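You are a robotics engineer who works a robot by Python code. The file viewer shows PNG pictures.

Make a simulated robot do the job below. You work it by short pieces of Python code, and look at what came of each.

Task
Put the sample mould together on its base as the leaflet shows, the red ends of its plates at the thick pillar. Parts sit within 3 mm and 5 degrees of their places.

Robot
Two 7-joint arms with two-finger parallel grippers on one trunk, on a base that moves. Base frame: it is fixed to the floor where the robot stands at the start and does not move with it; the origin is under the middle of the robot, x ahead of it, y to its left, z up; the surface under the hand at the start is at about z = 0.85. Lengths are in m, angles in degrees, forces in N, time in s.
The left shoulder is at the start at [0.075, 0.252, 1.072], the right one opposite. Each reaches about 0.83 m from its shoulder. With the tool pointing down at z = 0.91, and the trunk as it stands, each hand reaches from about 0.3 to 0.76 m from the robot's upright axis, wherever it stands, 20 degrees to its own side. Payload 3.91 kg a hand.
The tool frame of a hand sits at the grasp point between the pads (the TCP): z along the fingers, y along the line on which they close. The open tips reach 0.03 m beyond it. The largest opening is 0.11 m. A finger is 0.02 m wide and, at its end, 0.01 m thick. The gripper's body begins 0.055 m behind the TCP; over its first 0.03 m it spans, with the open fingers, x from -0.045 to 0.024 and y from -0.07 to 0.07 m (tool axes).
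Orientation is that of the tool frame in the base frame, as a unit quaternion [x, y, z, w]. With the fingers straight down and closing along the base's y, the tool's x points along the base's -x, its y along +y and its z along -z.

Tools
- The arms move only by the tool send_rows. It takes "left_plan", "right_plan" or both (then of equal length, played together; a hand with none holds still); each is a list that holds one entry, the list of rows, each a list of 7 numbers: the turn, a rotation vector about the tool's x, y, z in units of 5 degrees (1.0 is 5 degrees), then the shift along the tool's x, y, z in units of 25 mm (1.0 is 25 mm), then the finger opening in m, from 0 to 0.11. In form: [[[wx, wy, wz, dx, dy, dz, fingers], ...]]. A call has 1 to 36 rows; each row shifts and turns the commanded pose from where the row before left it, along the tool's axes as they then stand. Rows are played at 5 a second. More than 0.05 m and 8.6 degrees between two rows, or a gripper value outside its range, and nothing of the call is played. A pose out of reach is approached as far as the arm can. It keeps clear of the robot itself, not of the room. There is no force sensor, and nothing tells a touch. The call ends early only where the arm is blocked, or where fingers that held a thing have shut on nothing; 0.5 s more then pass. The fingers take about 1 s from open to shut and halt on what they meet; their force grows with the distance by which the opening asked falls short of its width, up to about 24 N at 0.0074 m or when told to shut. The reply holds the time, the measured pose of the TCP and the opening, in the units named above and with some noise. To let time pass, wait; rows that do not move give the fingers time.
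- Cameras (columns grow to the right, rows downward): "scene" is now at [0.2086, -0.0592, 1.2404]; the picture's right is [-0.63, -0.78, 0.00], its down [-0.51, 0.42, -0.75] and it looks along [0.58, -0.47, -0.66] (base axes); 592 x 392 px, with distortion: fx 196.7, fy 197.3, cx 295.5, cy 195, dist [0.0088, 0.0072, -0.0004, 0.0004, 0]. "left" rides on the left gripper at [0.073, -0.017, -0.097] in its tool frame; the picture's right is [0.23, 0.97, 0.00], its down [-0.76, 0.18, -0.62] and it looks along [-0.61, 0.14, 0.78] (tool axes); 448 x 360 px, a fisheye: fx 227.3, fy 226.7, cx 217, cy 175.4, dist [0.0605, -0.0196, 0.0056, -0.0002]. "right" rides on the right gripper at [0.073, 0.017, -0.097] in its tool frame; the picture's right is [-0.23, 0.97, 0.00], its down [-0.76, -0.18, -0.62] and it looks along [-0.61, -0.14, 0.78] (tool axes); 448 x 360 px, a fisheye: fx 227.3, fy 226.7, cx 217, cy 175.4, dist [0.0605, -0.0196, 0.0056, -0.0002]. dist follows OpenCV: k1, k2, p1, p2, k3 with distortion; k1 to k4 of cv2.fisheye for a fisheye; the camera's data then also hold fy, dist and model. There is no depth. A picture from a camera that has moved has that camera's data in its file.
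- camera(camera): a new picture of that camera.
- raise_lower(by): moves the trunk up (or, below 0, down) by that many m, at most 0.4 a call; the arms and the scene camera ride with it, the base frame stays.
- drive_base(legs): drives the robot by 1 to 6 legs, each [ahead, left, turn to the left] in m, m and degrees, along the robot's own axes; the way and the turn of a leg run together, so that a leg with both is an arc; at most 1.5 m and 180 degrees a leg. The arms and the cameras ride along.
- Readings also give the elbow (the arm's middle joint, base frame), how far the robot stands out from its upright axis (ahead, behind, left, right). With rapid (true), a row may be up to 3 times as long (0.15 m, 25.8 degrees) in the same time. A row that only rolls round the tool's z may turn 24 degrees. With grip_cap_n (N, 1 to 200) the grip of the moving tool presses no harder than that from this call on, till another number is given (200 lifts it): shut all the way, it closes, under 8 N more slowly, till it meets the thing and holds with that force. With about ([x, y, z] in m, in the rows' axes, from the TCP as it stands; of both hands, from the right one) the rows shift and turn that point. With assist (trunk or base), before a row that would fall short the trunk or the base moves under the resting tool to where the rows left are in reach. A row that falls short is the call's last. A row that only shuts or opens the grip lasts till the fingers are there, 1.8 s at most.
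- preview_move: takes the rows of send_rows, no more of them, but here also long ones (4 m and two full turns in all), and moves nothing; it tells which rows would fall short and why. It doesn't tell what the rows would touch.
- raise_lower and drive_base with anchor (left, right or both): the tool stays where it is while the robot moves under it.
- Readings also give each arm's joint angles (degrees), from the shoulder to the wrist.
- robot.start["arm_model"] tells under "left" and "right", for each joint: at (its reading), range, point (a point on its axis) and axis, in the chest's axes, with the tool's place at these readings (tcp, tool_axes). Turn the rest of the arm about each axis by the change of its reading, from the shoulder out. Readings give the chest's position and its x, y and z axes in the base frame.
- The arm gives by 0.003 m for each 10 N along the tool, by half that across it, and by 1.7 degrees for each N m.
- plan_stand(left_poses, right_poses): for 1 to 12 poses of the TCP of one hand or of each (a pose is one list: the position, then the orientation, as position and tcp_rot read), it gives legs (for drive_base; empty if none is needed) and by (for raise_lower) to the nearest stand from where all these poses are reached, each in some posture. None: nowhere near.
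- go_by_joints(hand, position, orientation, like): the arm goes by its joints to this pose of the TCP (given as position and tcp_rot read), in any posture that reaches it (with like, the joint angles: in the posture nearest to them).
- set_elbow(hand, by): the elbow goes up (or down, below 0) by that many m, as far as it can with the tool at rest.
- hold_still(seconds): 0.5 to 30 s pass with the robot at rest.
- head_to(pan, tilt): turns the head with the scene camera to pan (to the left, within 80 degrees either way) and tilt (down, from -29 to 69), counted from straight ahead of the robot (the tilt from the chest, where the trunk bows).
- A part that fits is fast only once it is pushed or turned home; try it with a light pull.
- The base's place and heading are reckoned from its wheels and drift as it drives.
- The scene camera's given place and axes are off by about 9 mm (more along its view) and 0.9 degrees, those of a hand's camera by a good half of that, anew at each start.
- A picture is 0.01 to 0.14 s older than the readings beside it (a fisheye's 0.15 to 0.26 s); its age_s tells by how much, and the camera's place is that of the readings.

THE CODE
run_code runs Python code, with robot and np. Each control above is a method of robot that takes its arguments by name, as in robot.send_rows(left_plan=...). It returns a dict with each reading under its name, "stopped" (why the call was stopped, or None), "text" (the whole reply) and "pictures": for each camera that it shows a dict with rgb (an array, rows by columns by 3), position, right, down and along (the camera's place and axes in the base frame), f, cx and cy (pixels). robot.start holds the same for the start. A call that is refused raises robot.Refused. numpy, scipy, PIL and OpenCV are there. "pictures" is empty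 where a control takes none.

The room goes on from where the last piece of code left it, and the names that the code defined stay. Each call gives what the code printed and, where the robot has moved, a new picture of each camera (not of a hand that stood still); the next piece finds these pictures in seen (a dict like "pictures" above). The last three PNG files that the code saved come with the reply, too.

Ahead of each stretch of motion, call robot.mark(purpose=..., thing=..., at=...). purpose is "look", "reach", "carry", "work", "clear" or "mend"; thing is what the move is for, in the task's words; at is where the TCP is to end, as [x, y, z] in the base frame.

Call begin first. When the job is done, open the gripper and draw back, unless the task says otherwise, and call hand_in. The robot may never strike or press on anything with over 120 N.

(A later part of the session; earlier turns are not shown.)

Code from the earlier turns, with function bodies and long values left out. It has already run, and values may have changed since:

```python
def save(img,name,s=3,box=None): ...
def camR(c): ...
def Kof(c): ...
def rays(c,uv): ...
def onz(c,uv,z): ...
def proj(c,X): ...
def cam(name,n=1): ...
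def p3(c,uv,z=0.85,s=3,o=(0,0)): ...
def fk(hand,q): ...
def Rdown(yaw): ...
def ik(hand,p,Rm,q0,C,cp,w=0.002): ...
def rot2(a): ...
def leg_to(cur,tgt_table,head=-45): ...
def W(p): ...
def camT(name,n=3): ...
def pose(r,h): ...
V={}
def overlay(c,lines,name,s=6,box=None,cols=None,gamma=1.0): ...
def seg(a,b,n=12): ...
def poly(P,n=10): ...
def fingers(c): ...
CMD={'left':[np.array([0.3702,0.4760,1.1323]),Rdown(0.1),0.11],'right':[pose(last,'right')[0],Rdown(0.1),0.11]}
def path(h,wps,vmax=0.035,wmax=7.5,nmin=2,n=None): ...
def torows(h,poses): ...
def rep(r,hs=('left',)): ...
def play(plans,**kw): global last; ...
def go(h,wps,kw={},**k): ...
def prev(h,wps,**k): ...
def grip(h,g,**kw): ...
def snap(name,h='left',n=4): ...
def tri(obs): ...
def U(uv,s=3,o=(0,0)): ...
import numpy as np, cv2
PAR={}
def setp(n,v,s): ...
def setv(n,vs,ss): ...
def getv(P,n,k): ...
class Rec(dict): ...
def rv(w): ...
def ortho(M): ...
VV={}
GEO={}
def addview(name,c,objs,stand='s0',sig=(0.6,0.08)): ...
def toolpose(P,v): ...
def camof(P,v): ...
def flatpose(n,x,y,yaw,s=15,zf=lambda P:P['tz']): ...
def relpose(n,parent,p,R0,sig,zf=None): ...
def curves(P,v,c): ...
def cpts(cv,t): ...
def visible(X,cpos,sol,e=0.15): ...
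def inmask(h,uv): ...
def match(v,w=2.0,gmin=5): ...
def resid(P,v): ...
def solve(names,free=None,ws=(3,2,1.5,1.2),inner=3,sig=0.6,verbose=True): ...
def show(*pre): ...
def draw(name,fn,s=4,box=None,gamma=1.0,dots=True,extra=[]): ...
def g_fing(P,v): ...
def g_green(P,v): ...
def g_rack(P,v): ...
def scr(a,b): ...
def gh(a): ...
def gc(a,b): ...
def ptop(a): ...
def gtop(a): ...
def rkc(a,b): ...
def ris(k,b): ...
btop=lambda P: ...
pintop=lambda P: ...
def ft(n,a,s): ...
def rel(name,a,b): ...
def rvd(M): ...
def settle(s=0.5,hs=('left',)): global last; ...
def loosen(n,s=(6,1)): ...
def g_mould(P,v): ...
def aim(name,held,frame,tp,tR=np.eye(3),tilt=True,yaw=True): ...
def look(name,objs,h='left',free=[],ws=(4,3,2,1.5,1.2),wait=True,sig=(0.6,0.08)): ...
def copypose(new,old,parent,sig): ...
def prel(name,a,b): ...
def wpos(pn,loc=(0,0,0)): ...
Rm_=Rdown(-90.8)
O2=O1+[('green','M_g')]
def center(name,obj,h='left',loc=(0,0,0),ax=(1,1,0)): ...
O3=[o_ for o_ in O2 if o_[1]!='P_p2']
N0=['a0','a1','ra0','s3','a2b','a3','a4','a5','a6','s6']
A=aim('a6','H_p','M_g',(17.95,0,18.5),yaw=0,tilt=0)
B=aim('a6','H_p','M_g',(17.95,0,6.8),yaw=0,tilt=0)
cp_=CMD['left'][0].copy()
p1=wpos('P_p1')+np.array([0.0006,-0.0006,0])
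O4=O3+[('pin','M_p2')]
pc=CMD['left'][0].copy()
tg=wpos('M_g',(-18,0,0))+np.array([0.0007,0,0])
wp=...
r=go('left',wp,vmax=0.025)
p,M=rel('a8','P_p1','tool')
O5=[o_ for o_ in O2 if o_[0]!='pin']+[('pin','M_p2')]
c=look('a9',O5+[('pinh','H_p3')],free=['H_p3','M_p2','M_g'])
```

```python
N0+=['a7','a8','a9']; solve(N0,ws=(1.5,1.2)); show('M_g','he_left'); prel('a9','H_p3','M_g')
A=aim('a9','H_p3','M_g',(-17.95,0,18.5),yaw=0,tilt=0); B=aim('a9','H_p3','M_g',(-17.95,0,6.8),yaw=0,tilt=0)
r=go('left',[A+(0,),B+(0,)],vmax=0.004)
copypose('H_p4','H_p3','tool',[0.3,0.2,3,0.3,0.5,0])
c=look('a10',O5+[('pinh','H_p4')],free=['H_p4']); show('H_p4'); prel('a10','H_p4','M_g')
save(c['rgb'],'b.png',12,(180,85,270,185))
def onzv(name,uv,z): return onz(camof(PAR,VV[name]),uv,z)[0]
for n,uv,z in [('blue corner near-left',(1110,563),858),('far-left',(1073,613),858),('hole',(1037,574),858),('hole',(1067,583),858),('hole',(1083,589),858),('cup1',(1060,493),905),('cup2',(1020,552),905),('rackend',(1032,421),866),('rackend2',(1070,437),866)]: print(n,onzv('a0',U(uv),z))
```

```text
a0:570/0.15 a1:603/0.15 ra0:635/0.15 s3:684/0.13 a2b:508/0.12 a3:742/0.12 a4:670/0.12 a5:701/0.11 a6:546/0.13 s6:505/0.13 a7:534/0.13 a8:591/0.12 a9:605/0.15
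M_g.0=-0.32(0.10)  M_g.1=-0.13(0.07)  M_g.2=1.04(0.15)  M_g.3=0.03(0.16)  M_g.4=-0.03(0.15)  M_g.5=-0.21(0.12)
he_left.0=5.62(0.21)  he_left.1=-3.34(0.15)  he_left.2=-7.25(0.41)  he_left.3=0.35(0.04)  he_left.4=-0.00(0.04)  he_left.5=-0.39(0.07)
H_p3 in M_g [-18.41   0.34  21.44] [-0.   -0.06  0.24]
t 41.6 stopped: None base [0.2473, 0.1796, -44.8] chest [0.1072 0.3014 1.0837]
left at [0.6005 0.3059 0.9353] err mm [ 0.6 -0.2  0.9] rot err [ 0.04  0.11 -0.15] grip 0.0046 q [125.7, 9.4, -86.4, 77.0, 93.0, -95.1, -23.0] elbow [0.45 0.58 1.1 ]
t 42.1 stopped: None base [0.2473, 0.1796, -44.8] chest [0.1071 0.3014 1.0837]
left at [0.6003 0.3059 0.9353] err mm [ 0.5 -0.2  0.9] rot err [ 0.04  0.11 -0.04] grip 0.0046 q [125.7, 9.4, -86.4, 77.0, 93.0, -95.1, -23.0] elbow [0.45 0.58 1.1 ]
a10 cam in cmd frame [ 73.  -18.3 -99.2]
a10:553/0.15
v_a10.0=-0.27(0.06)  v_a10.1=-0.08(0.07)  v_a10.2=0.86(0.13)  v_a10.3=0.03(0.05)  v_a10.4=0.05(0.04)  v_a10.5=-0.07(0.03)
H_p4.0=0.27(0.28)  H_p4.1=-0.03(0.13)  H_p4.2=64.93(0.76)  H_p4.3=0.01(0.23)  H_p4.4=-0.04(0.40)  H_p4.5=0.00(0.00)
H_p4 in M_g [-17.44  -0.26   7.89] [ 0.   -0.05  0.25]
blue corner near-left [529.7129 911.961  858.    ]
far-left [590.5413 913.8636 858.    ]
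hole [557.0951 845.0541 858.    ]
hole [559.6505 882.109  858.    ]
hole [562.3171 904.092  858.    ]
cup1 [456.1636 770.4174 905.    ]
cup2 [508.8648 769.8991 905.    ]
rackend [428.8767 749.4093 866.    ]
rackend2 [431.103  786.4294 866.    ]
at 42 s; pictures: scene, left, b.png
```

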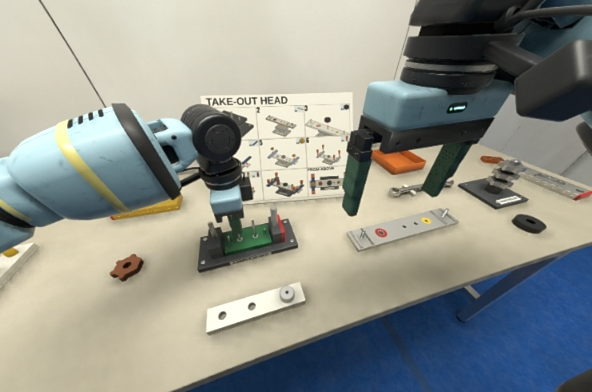

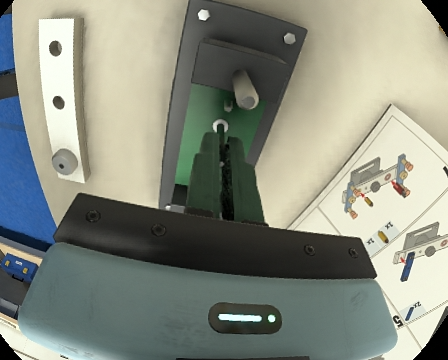

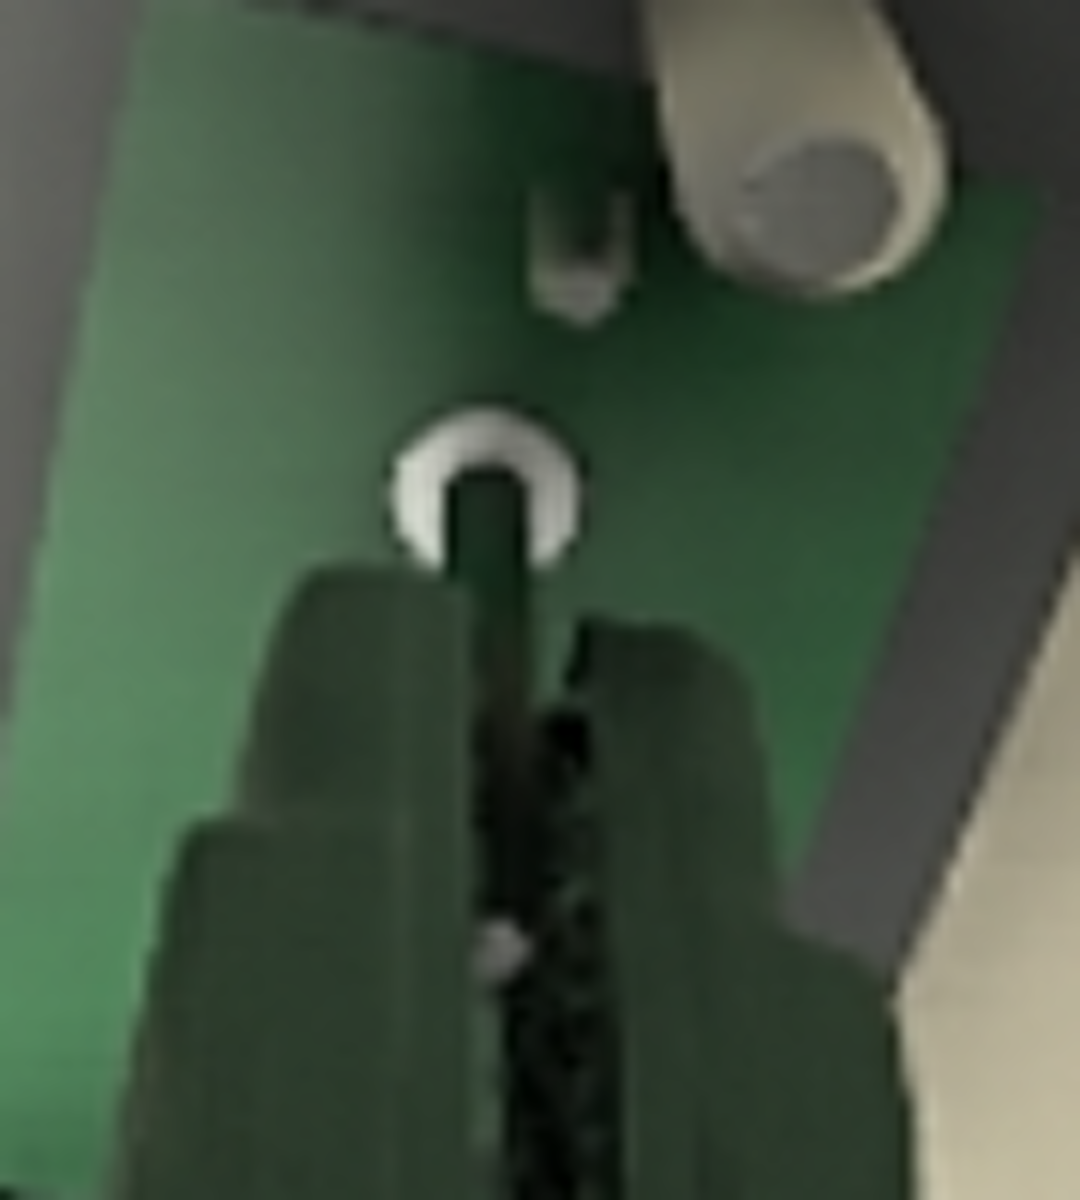

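```python
cp_=CMD['left'][0].copy()
robot.mark(purpose='clear',thing='ejector pin',at=W((cp_[0],cp_[1],0.98)))
r=grip('left',0.03)
robot.mark(purpose='reach',thing='blue plate',at=W((0.558,0.863,0.882)))
wp=[((cp_[0],cp_[1]+0.002,0.972),Rm_,0.035),((cp_[0]-0.005,cp_[1]+0.05,1.005),Rm_,0.05),((0.562,0.78,0.995),Rdown(-94),0.08),((0.558,0.863,0.94),Rdown(-94),0.08)]
prev('left',wp); r=go('left',wp,vmax=0.042)
settle(); c=snap('a11'); save(c['rgb'],'a.png',3)
```

```text
t 42.7 stopped: None base [0.2473, 0.1796, -44.8] chest [0.1072 0.3014 1.0837]
left at [0.5991 0.3077 0.9361] err mm [-0.7  1.5  1.7] rot err [ 0.04  0.11 -0.15] grip 0.0297 q [125.6, 9.4, -86.4, 77.1, 92.9, -95.0, -23.0] elbow [0.46 0.58 1.1 ]
20 rows: every row is in reach
t 46.6 stopped: None base [0.2473, 0.1796, -44.8] chest [0.1073 0.3013 1.0833]
left at [0.5573 0.8625 0.9415] err mm [-0.7 -0.5  1.5] rot err [-0.15 -0.06 -0.04] grip 0.0809 q [124.4, 72.3, -83.2, 77.6, 89.0, -99.3, -89.0] elbow [0.25 0.86 1.08]
t 47.1 stopped: None base [0.2473, 0.1796, -44.8] chest [0.1073 0.3013 1.0833]
left at [0.5573 0.8627 0.9415] err mm [-0.7 -0.3  1.5] rot err [-0.15 -0.06 -0.04] grip 0.0809 q [124.4, 72.4, -83.2, 77.6, 89.0, -99.3, -88.9] elbow [0.25 0.86 1.08]
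a11 cam in cmd frame [ 73.8 -16.9 -97.7]
at 47 s; pictures: scene, left, a.png
```

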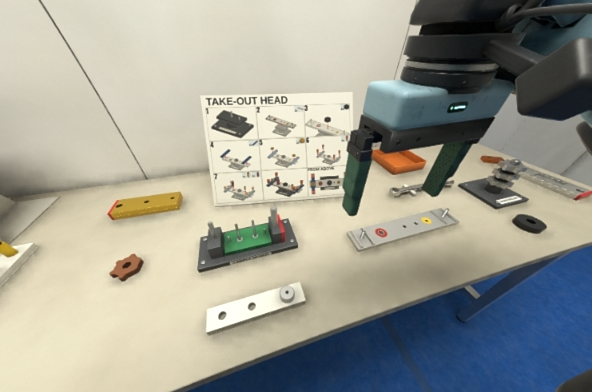

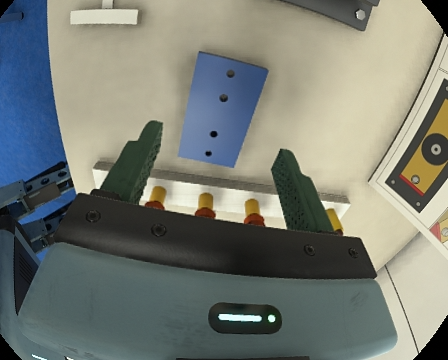

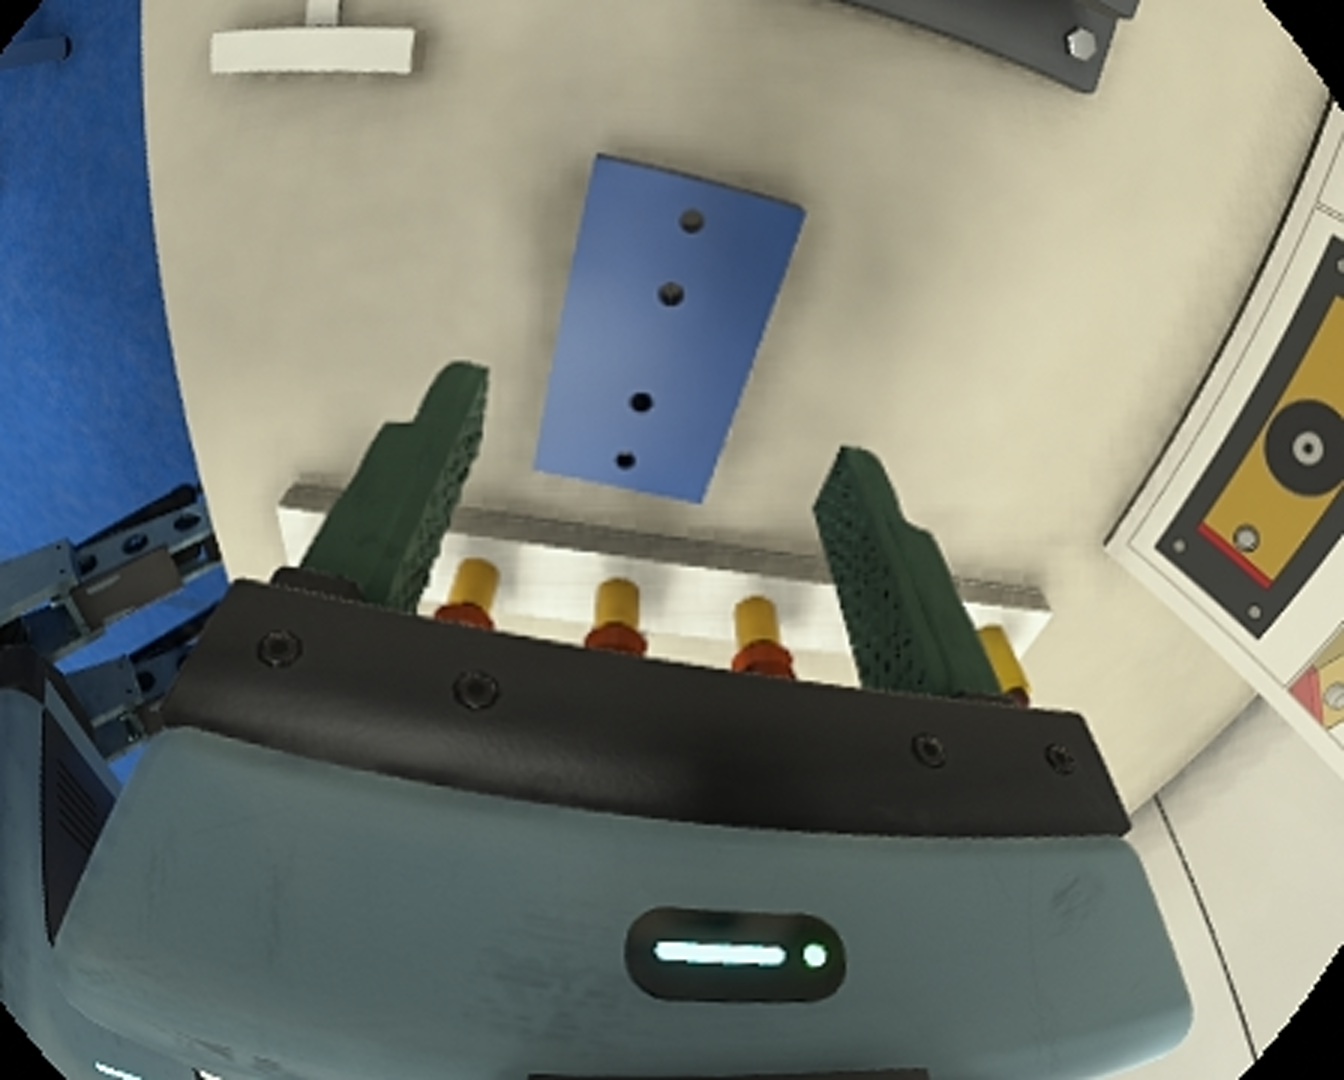

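```python
for k,v,s in [('L',51,0.3),('W',29,0.3),('T',8,2),('hr',3.2,0.5),('cr',3.6,0.5)]: setp('bl.'+k,v,s)
def g_blue(P,v):
    m=lambda k:P['bl.'+k]
    return [('box','b',-m('L'),m('L'),-m('W'),m('W'),0,m('T'),'tb')]+[('cir','h%d'%a,a*P['m.gx'],0,m('hr'),m('T')) for a in (-1,1)]+[('cir','c%d'%a,a*P['gr.cx'],0,m('cr'),m('T')) for a in (-1,1)]
GEO['blue']=g_blue
addview('a11',c,[('table','P_t0'),('blue','P_bl')])
h1=onzv('a11',U((692,221)),858.5); h2=onzv('a11',U((626,460)),858.5); print(h1,h2,np.linalg.norm(h1-h2))
flatpose('P_bl',*((h1+h2)/2)[:2],np.degrees(np.arctan2(*(h2-h1)[1::-1])))
solve(['a11'],free=['P_bl','bl.','g_a11','v_a11']); show('P_bl','bl.','v_a11'); prel('a11','tool','P_bl')
A=aim('a11','tool','P_bl',(0,0,55),Rdown(0)); B=aim('a11','tool','P_bl',(0,0,32.3),Rdown(0))
r=go('left',[A+(0.076,),B+(0.076,)],vmax=0.02)
c=look('a12',[('table','P_t0'),('blue','P_bl')]); solve(['a11','a12'],free=['P_bl','bl.','g_a1','v_a1'],ws=(2,1.5,1.2)); show('bl.','v_a11','v_a12'); prel('a12','P_bl','tool')
draw('a12','a.png',4,(0,0,448,260))
```

```text
[559.8153 902.142  858.5   ] [553.6659 822.3712 858.5   ] 80.00741799668226
a11:247/0.12
P_bl.0=555.60(0.41)  P_bl.1=862.40(0.68)  P_bl.2=-94.56(0.15)
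bl.L=51.01(0.23)  bl.W=29.08(0.12)  bl.T=8.81(0.79)  bl.hr=3.15(0.14)  bl.cr=3.43(0.13)
v_a11.0=-0.83(0.43)  v_a11.1=0.01(0.60)  v_a11.2=0.58(0.49)  v_a11.3=-0.00(0.08)  v_a11.4=0.06(0.07)  v_a11.5=-0.01(0.08)
tool in P_bl [-0.82  1.36 91.22] [ -0.81 179.86   0.09]
t 48.5 stopped: None base [0.2473, 0.1796, -44.8] chest [0.1073 0.3014 1.0833]
left at [0.5563 0.863  0.8821] err mm [-0.3  0.7  1. ] rot err [ 0.01  0.01 -0.24] grip 0.0746 q [117.4, 73.3, -84.3, 79.3, 88.3, -91.3, -88.8] elbow [0.25 0.86 1.06]
t 49.0 stopped: None base [0.2473, 0.1796, -44.8] chest [0.1073 0.3013 1.0833]
left at [0.5563 0.8629 0.8822] err mm [-0.3  0.6  1.1] rot err [ 0.01  0.01 -0.24] grip 0.0746 q [117.4, 73.3, -84.3, 79.3, 88.3, -91.4, -88.8] elbow [0.25 0.86 1.06]
a12 cam in cmd frame [ 73.5 -17.4 -98.8]
a12:346/0.14
v_a12.0=-0.16(0.07)  v_a12.1=-1.13(0.07)  v_a12.2=0.08(0.14)  v_a12.3=0.00(0.07)  v_a12.4=0.03(0.07)  v_a12.5=0.04(0.06)
a11:249/0.12 a12:346/0.13
bl.L=51.02(0.13)  bl.W=29.02(0.07)  bl.T=9.37(0.35)  bl.hr=3.21(0.08)  bl.cr=3.44(0.08)
v_a11.0=-0.94(0.32)  v_a11.1=0.40(0.44)  v_a11.2=0.61(0.36)  v_a11.3=-0.00(0.07)  v_a11.4=0.05(0.07)  v_a11.5=-0.02(0.07)
v_a12.0=-0.29(0.30)  v_a12.1=-0.39(0.44)  v_a12.2=0.61(0.31)  v_a12.3=0.00(0.07)  v_a12.4=0.05(0.07)  v_a12.5=0.01(0.07)
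P_bl in tool [ 0.48 -0.51 32.59] [  0.2  179.83  -0.03]
at 49 s; pictures: scene, left, a.png
```

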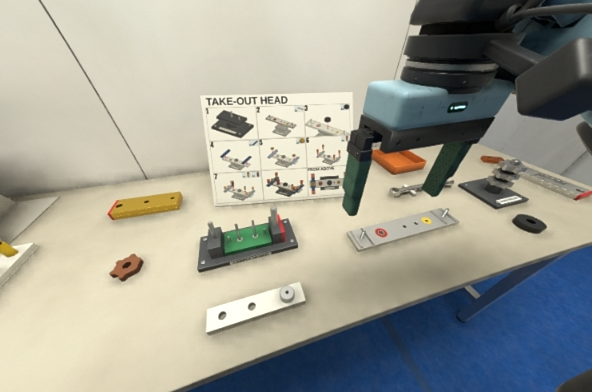

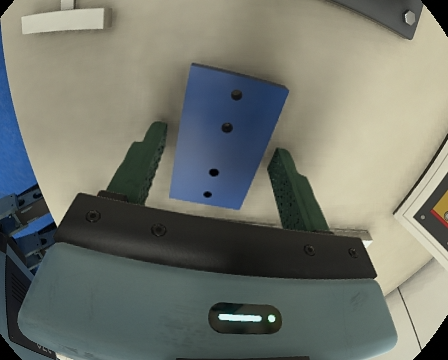

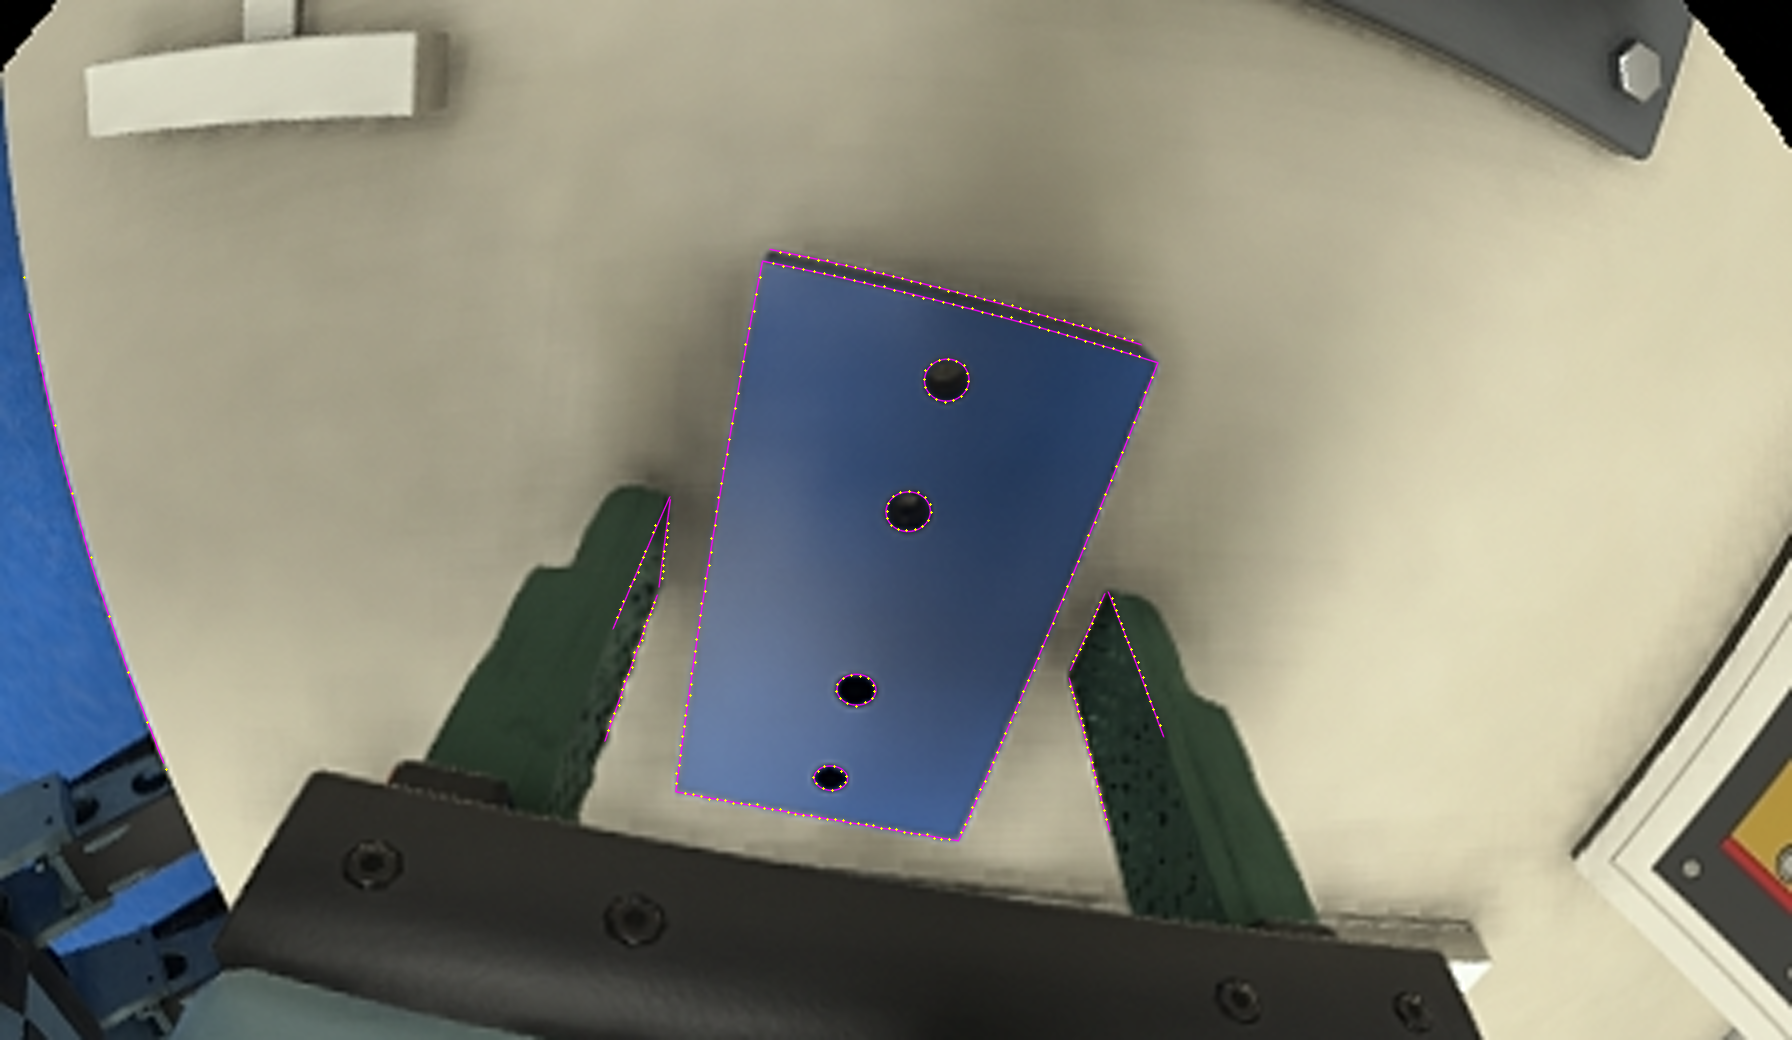

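```python
robot.mark(purpose='look',thing='leaflet',at=W(CMD['left'][0]))
last=robot.head_to(pan=3,tilt=26); print(last['head pan, tilt'])
cs=snap('s12','scene',10); save(cs['rgb'],'a.png',3)
save(cs['rgb'],'b.png',9,(0,130,170,310))
robot.mark(purpose='reach',thing='blue plate',at=W(CMD['left'][0]))
r=grip('left',0.0)
```

```text
[2.9, 26.0]
t 51.4 stopped: None base [0.2473, 0.1796, -44.8] chest [0.1073 0.3013 1.0833]
left at [0.5564 0.863  0.8822] err mm [-0.2  0.7  1.1] rot err [ 0.01  0.01 -0.24] grip 0.0574 q [117.4, 73.3, -84.3, 79.3, 88.2, -91.4, -88.7] elbow [0.24 0.86 1.07]
at 51 s; pictures: scene, left, a.png, b.png
```

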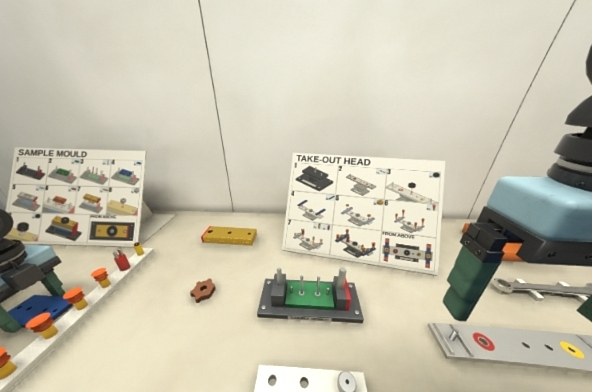

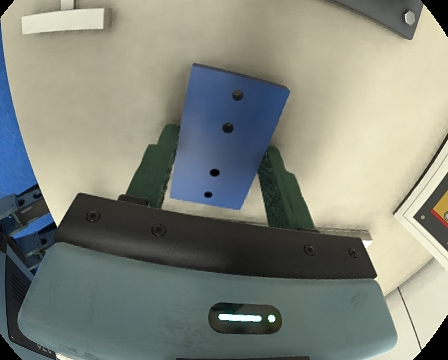

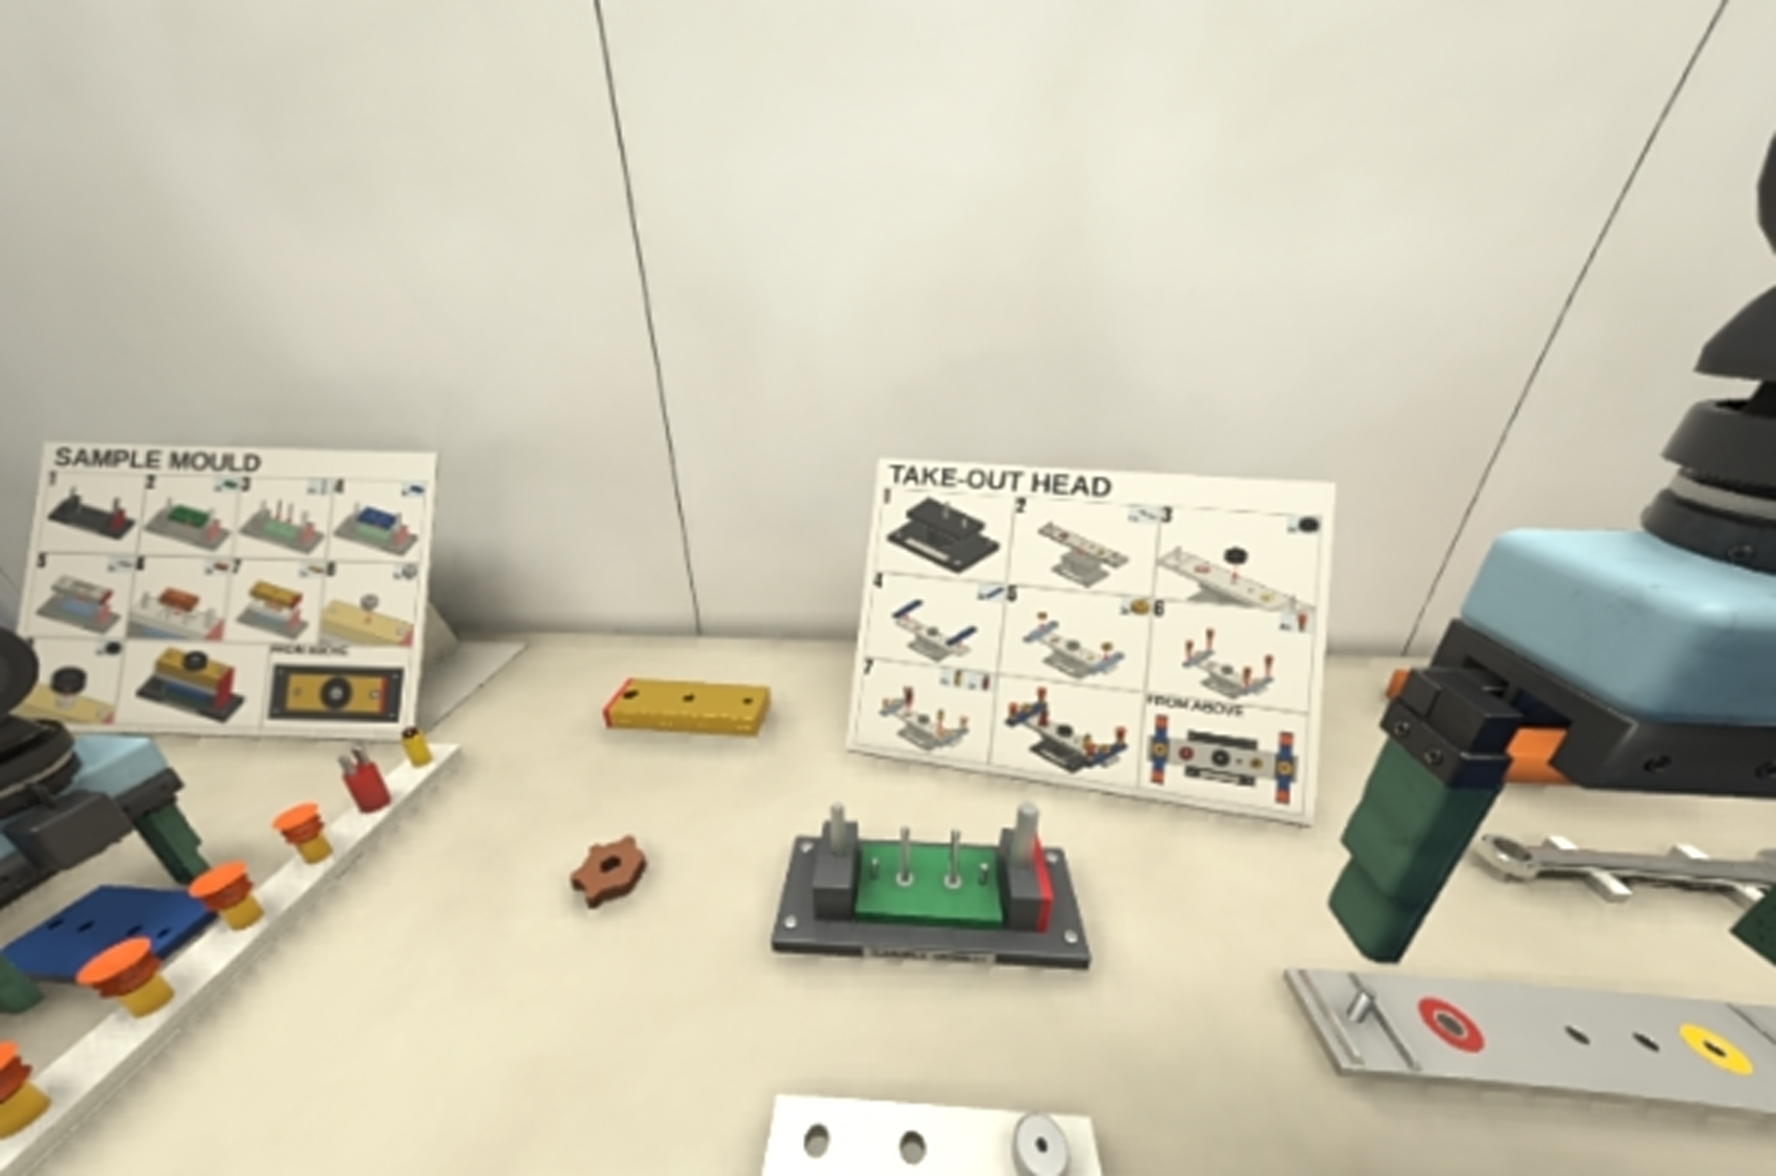

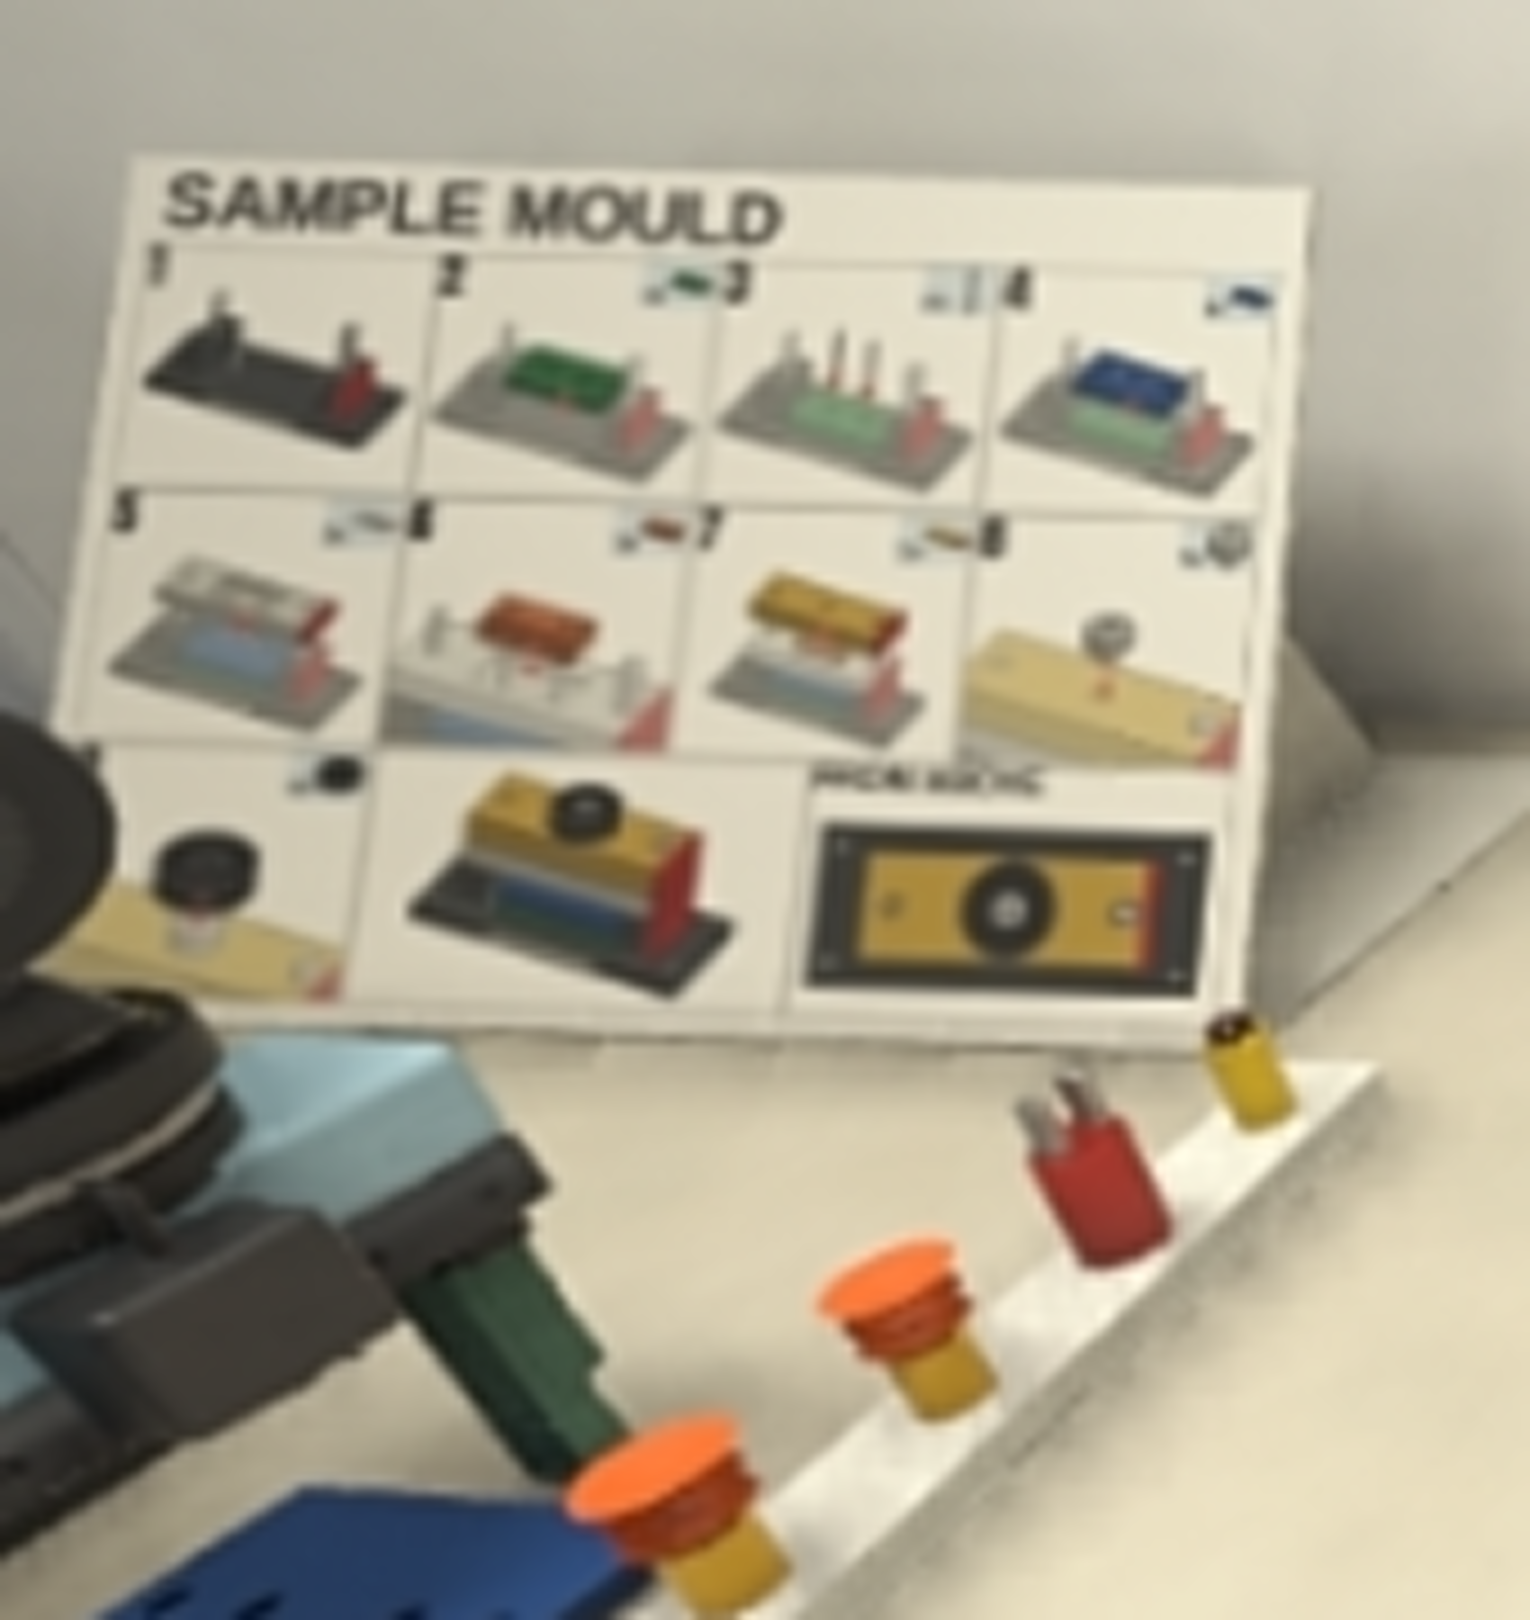

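```python
pc,Rc_=CMD['left'][0].copy(),CMD['left'][1].copy(); tg=wpos('M_g')+np.array([0.0004,-0.0006,0]); print(tg)
Rm_=Rdown(-90.85)
robot.mark(purpose='carry',thing='blue plate',at=W((tg[0],tg[1],0.907)))
wp=[((pc[0],pc[1],0.955),Rc_,0),((pc[0]+0.004,pc[1]-0.05,1.0),Rc_,0),((tg[0],tg[1]+0.018,1.003),Rm_,0),((tg[0],tg[1],0.984),Rm_,0),((tg[0],tg[1],0.967),Rm_,0)]
r=go('left',wp,vmax=0.036)
p,M=rel('a12','P_bl','tool'); p[1]=0
relpose('H_b','tool',p,M,[0.7,0.7,0.7,0.7,0.7,0.7])
relpose('M_p1','M_g',(-17.8,0,7.6),np.eye(3),[0.5,0.5,1.5,0.5,0.5,0])
O6=O5+[('pin','M_p1')]
c=look('a13',O6+[('blue','H_b')],free=['H_b'])
addview('s12',V['s12'],O6,sig=(1.5,0.3)); solve(['s12'],free=['v_s12'],ws=(3,2,1.5))
N0+=['a10','a11','a12','a13','s12']; solve(N0,ws=(1.5,1.2)); show('H_b','M_g','M_p1','M_p2','he_left'); prel('a13','H_b','M_g'); prel('a13','H_b','P_m0')
for n in ('M_p1','M_p2'):
    p,M=rel('a13',n,'M_g'); print(n,p+M@[0,0,55])
draw('a13','a.png',5,(0,0,330,230),gamma=0.7)
```

```text
[0.5995 0.2881 0.864 ]
t 55.9 stopped: None base [0.2473, 0.1796, -44.8] chest [0.1077 0.3009 1.0848]
left at [0.5999 0.2892 0.967 ] err mm [0.4 1.1 0. ] rot err [ 0.06 -0.15 -0.36] grip 0.0574 q [127.5, 5.9, -83.7, 73.0, 93.5, -98.3, -23.6] elbow [0.45 0.56 1.11]
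t 56.4 stopped: None base [0.2473, 0.1796, -44.8] chest [0.1076 0.3007 1.0848]
left at [0.5998 0.2893 0.9675] err mm [0.3 1.2 0.5] rot err [ 0.06 -0.15 -0.36] grip 0.0574 q [127.5, 5.9, -83.7, 73.0, 93.5, -98.4, -23.6] elbow [0.45 0.56 1.11]
a13 cam in cmd frame [ 73.  -17.  -97.1]
a13:606/0.14
v_a13.0=-0.19(0.11)  v_a13.1=-0.23(0.11)  v_a13.2=0.41(0.18)  v_a13.3=-0.01(0.05)  v_a13.4=0.04(0.05)  v_a13.5=-0.06(0.03)
s12:457/0.16
a0:568/0.15 a1:605/0.15 ra0:636/0.15 s3:685/0.13 a2b:508/0.12 a3:740/0.12 a4:670/0.12 a5:705/0.11 a6:545/0.13 s6:504/0.13 a7:535/0.13 a8:592/0.13 a9:602/0.15 a10:555/0.15 a11:250/0.12 a12:348/0.13 a13:603/0.13 s12:459/0.15
H_b.0=0.45(0.22)  H_b.1=-0.02(0.09)  H_b.2=32.58(0.43)  H_b.3=0.15(0.34)  H_b.4=0.00(0.19)  H_b.5=0.17(0.10)
M_g.0=-0.31(0.09)  M_g.1=-0.15(0.07)  M_g.2=1.09(0.15)  M_g.3=0.03(0.15)  M_g.4=-0.07(0.14)  M_g.5=-0.26(0.11)
M_p1.0=-17.86(0.40)  M_p1.1=-0.00(0.49)  M_p1.2=7.62(1.23)  M_p1.3=-0.00(0.49)  M_p1.4=-0.06(0.45)  M_p1.5=0.00(0.00)
M_p2.0=17.87(0.42)  M_p2.1=0.02(0.49)  M_p2.2=7.68(1.30)  M_p2.3=-0.06(0.92)  M_p2.4=-0.25(0.72)  M_p2.5=0.00(0.00)
he_left.0=5.63(0.18)  he_left.1=-3.22(0.12)  he_left.2=-7.27(0.37)  he_left.3=0.38(0.03)  he_left.4=-0.00(0.04)  he_left.5=-0.34(0.05)
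H_b in M_g [-0.24  0.34 71.18] [-0.03 -0.06 -0.25]
H_b in P_m0 [-0.64  0.16 72.27] [-0.   -0.13 -0.51]
M_p1 [-17.9177   0.0002  62.6197]
M_p2 [17.6346  0.0785 62.6757]
at 56 s; pictures: scene, left, a.png
```

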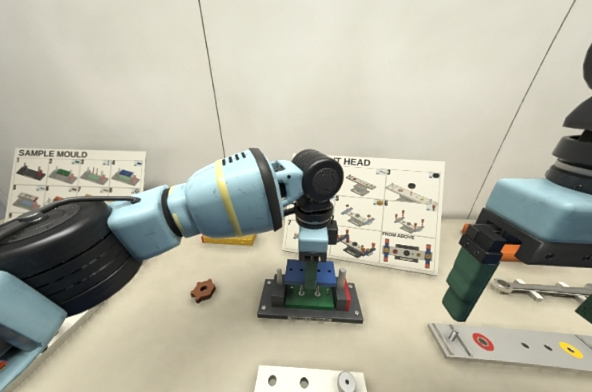

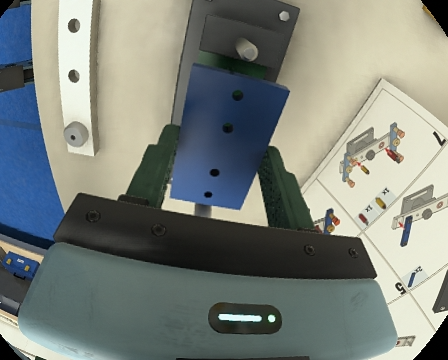

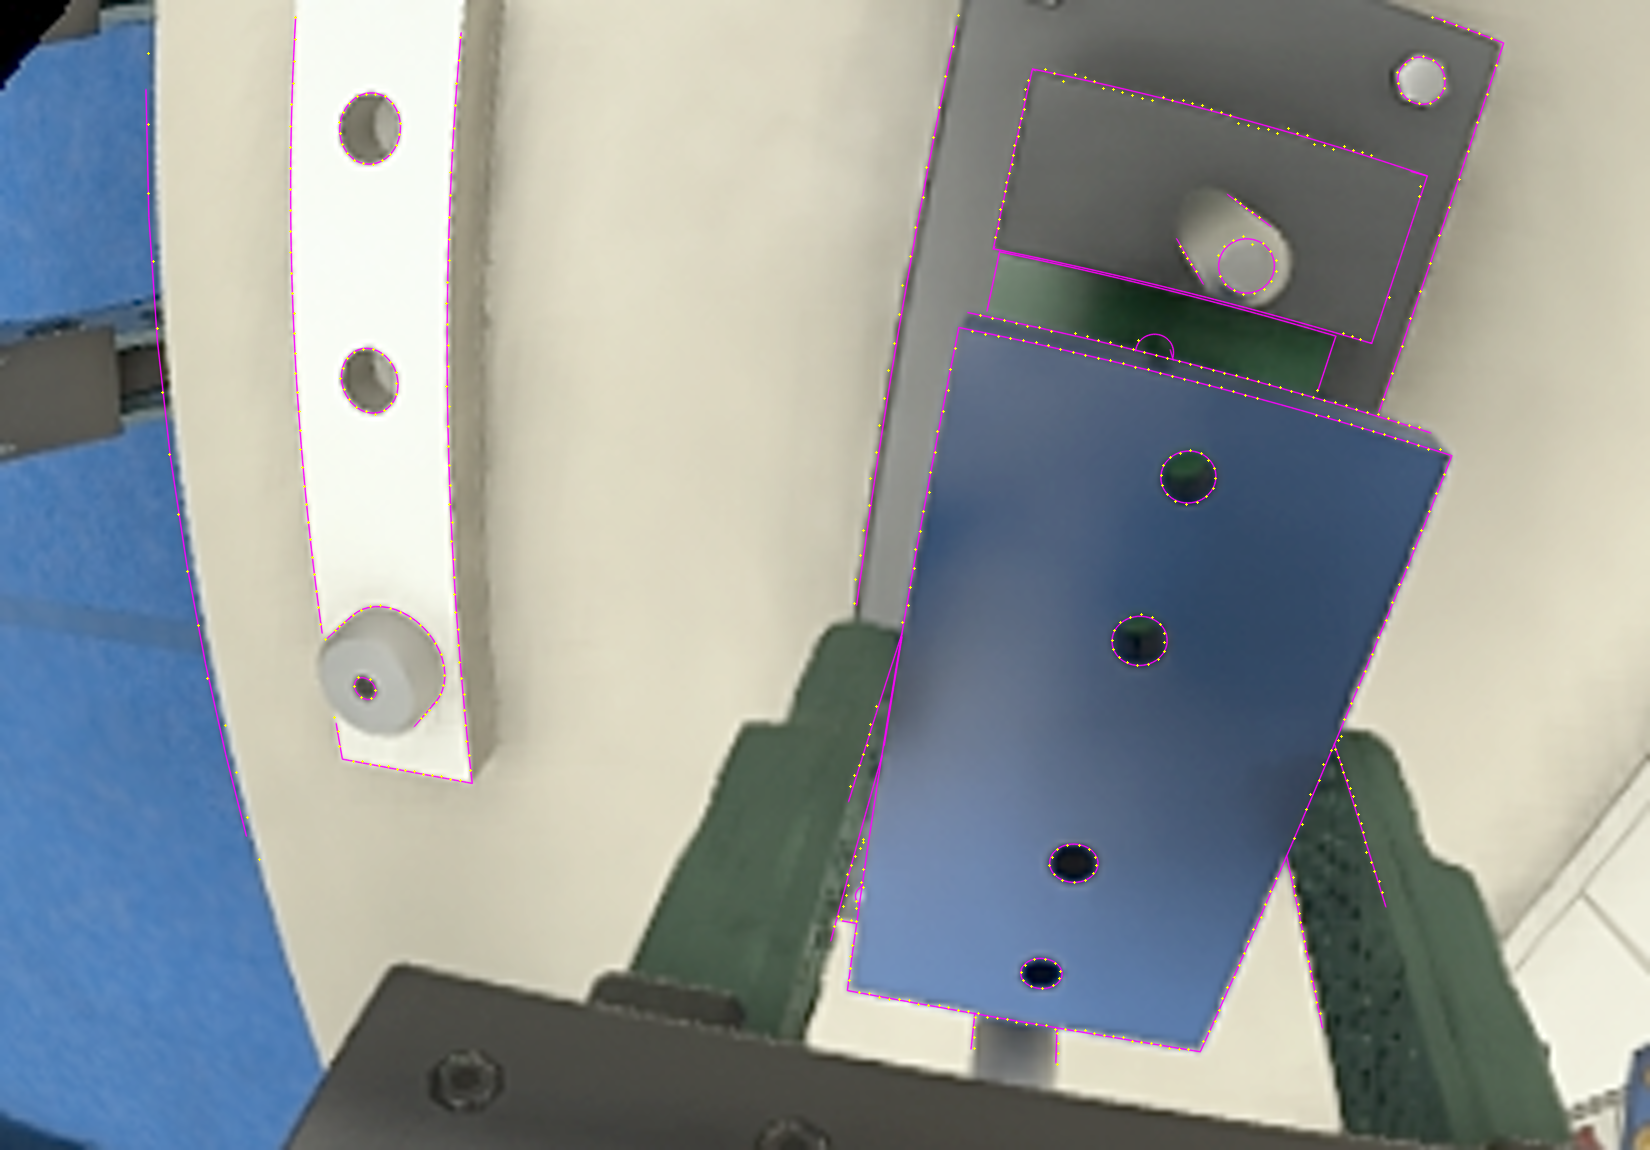

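```python
k=dict(yaw=0.8,tilt=0)
A=aim('a13','H_b','P_m0',(-0.2,-0.1,68),**k); B=aim('a13','H_b','P_m0',(-0.2,-0.1,52),**k)
r=go('left',[A+(0,),B+(0,)],vmax=0.005)
copypose('H_b2','H_b','tool',[1,1,3,2,2,1])
c=look('a14',O6+[('blue','H_b2')],free=['H_b2']); show('H_b2'); prel('a14','H_b2','P_m0')
draw('a14','a.png',5,(100,0,330,230),gamma=0.7,dots=False)
```

```text
t 57.8 stopped: None base [0.2473, 0.1796, -44.8] chest [0.1075 0.3009 1.0843]
left at [0.5997 0.2894 0.9473] err mm [0.4 1.7 0.6] rot err [ 0.11 -0.04 -0.25] grip 0.0574 q [126.4, 6.3, -85.6, 74.1, 93.1, -96.1, -22.7] elbow [0.46 0.56 1.1 ]
t 58.3 stopped: None base [0.2473, 0.1796, -44.8] chest [0.1075 0.3009 1.0843]
left at [0.5997 0.2894 0.9474] err mm [0.4 1.7 0.7] rot err [ 0.11 -0.04 -0.25] grip 0.0574 q [126.4, 6.3, -85.6, 74.1, 93.1, -96.1, -22.7] elbow [0.46 0.56 1.1 ]
a14 cam in cmd frame [ 72.9 -17.  -97.4]
a14:649/0.14
v_a14.0=-0.21(0.07)  v_a14.1=0.11(0.07)  v_a14.2=-0.10(0.13)  v_a14.3=0.05(0.05)  v_a14.4=0.06(0.04)  v_a14.5=-0.02(0.03)
H_b2.0=0.46(0.11)  H_b2.1=-0.04(0.08)  H_b2.2=32.55(0.23)  H_b2.3=0.05(0.36)  H_b2.4=-0.03(0.19)  H_b2.5=0.03(0.09)
H_b2 in P_m0 [-0.73 -0.19 51.94] [-0.15 -0.13 -0.02]
at 58 s; pictures: scene, left, a.png
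```

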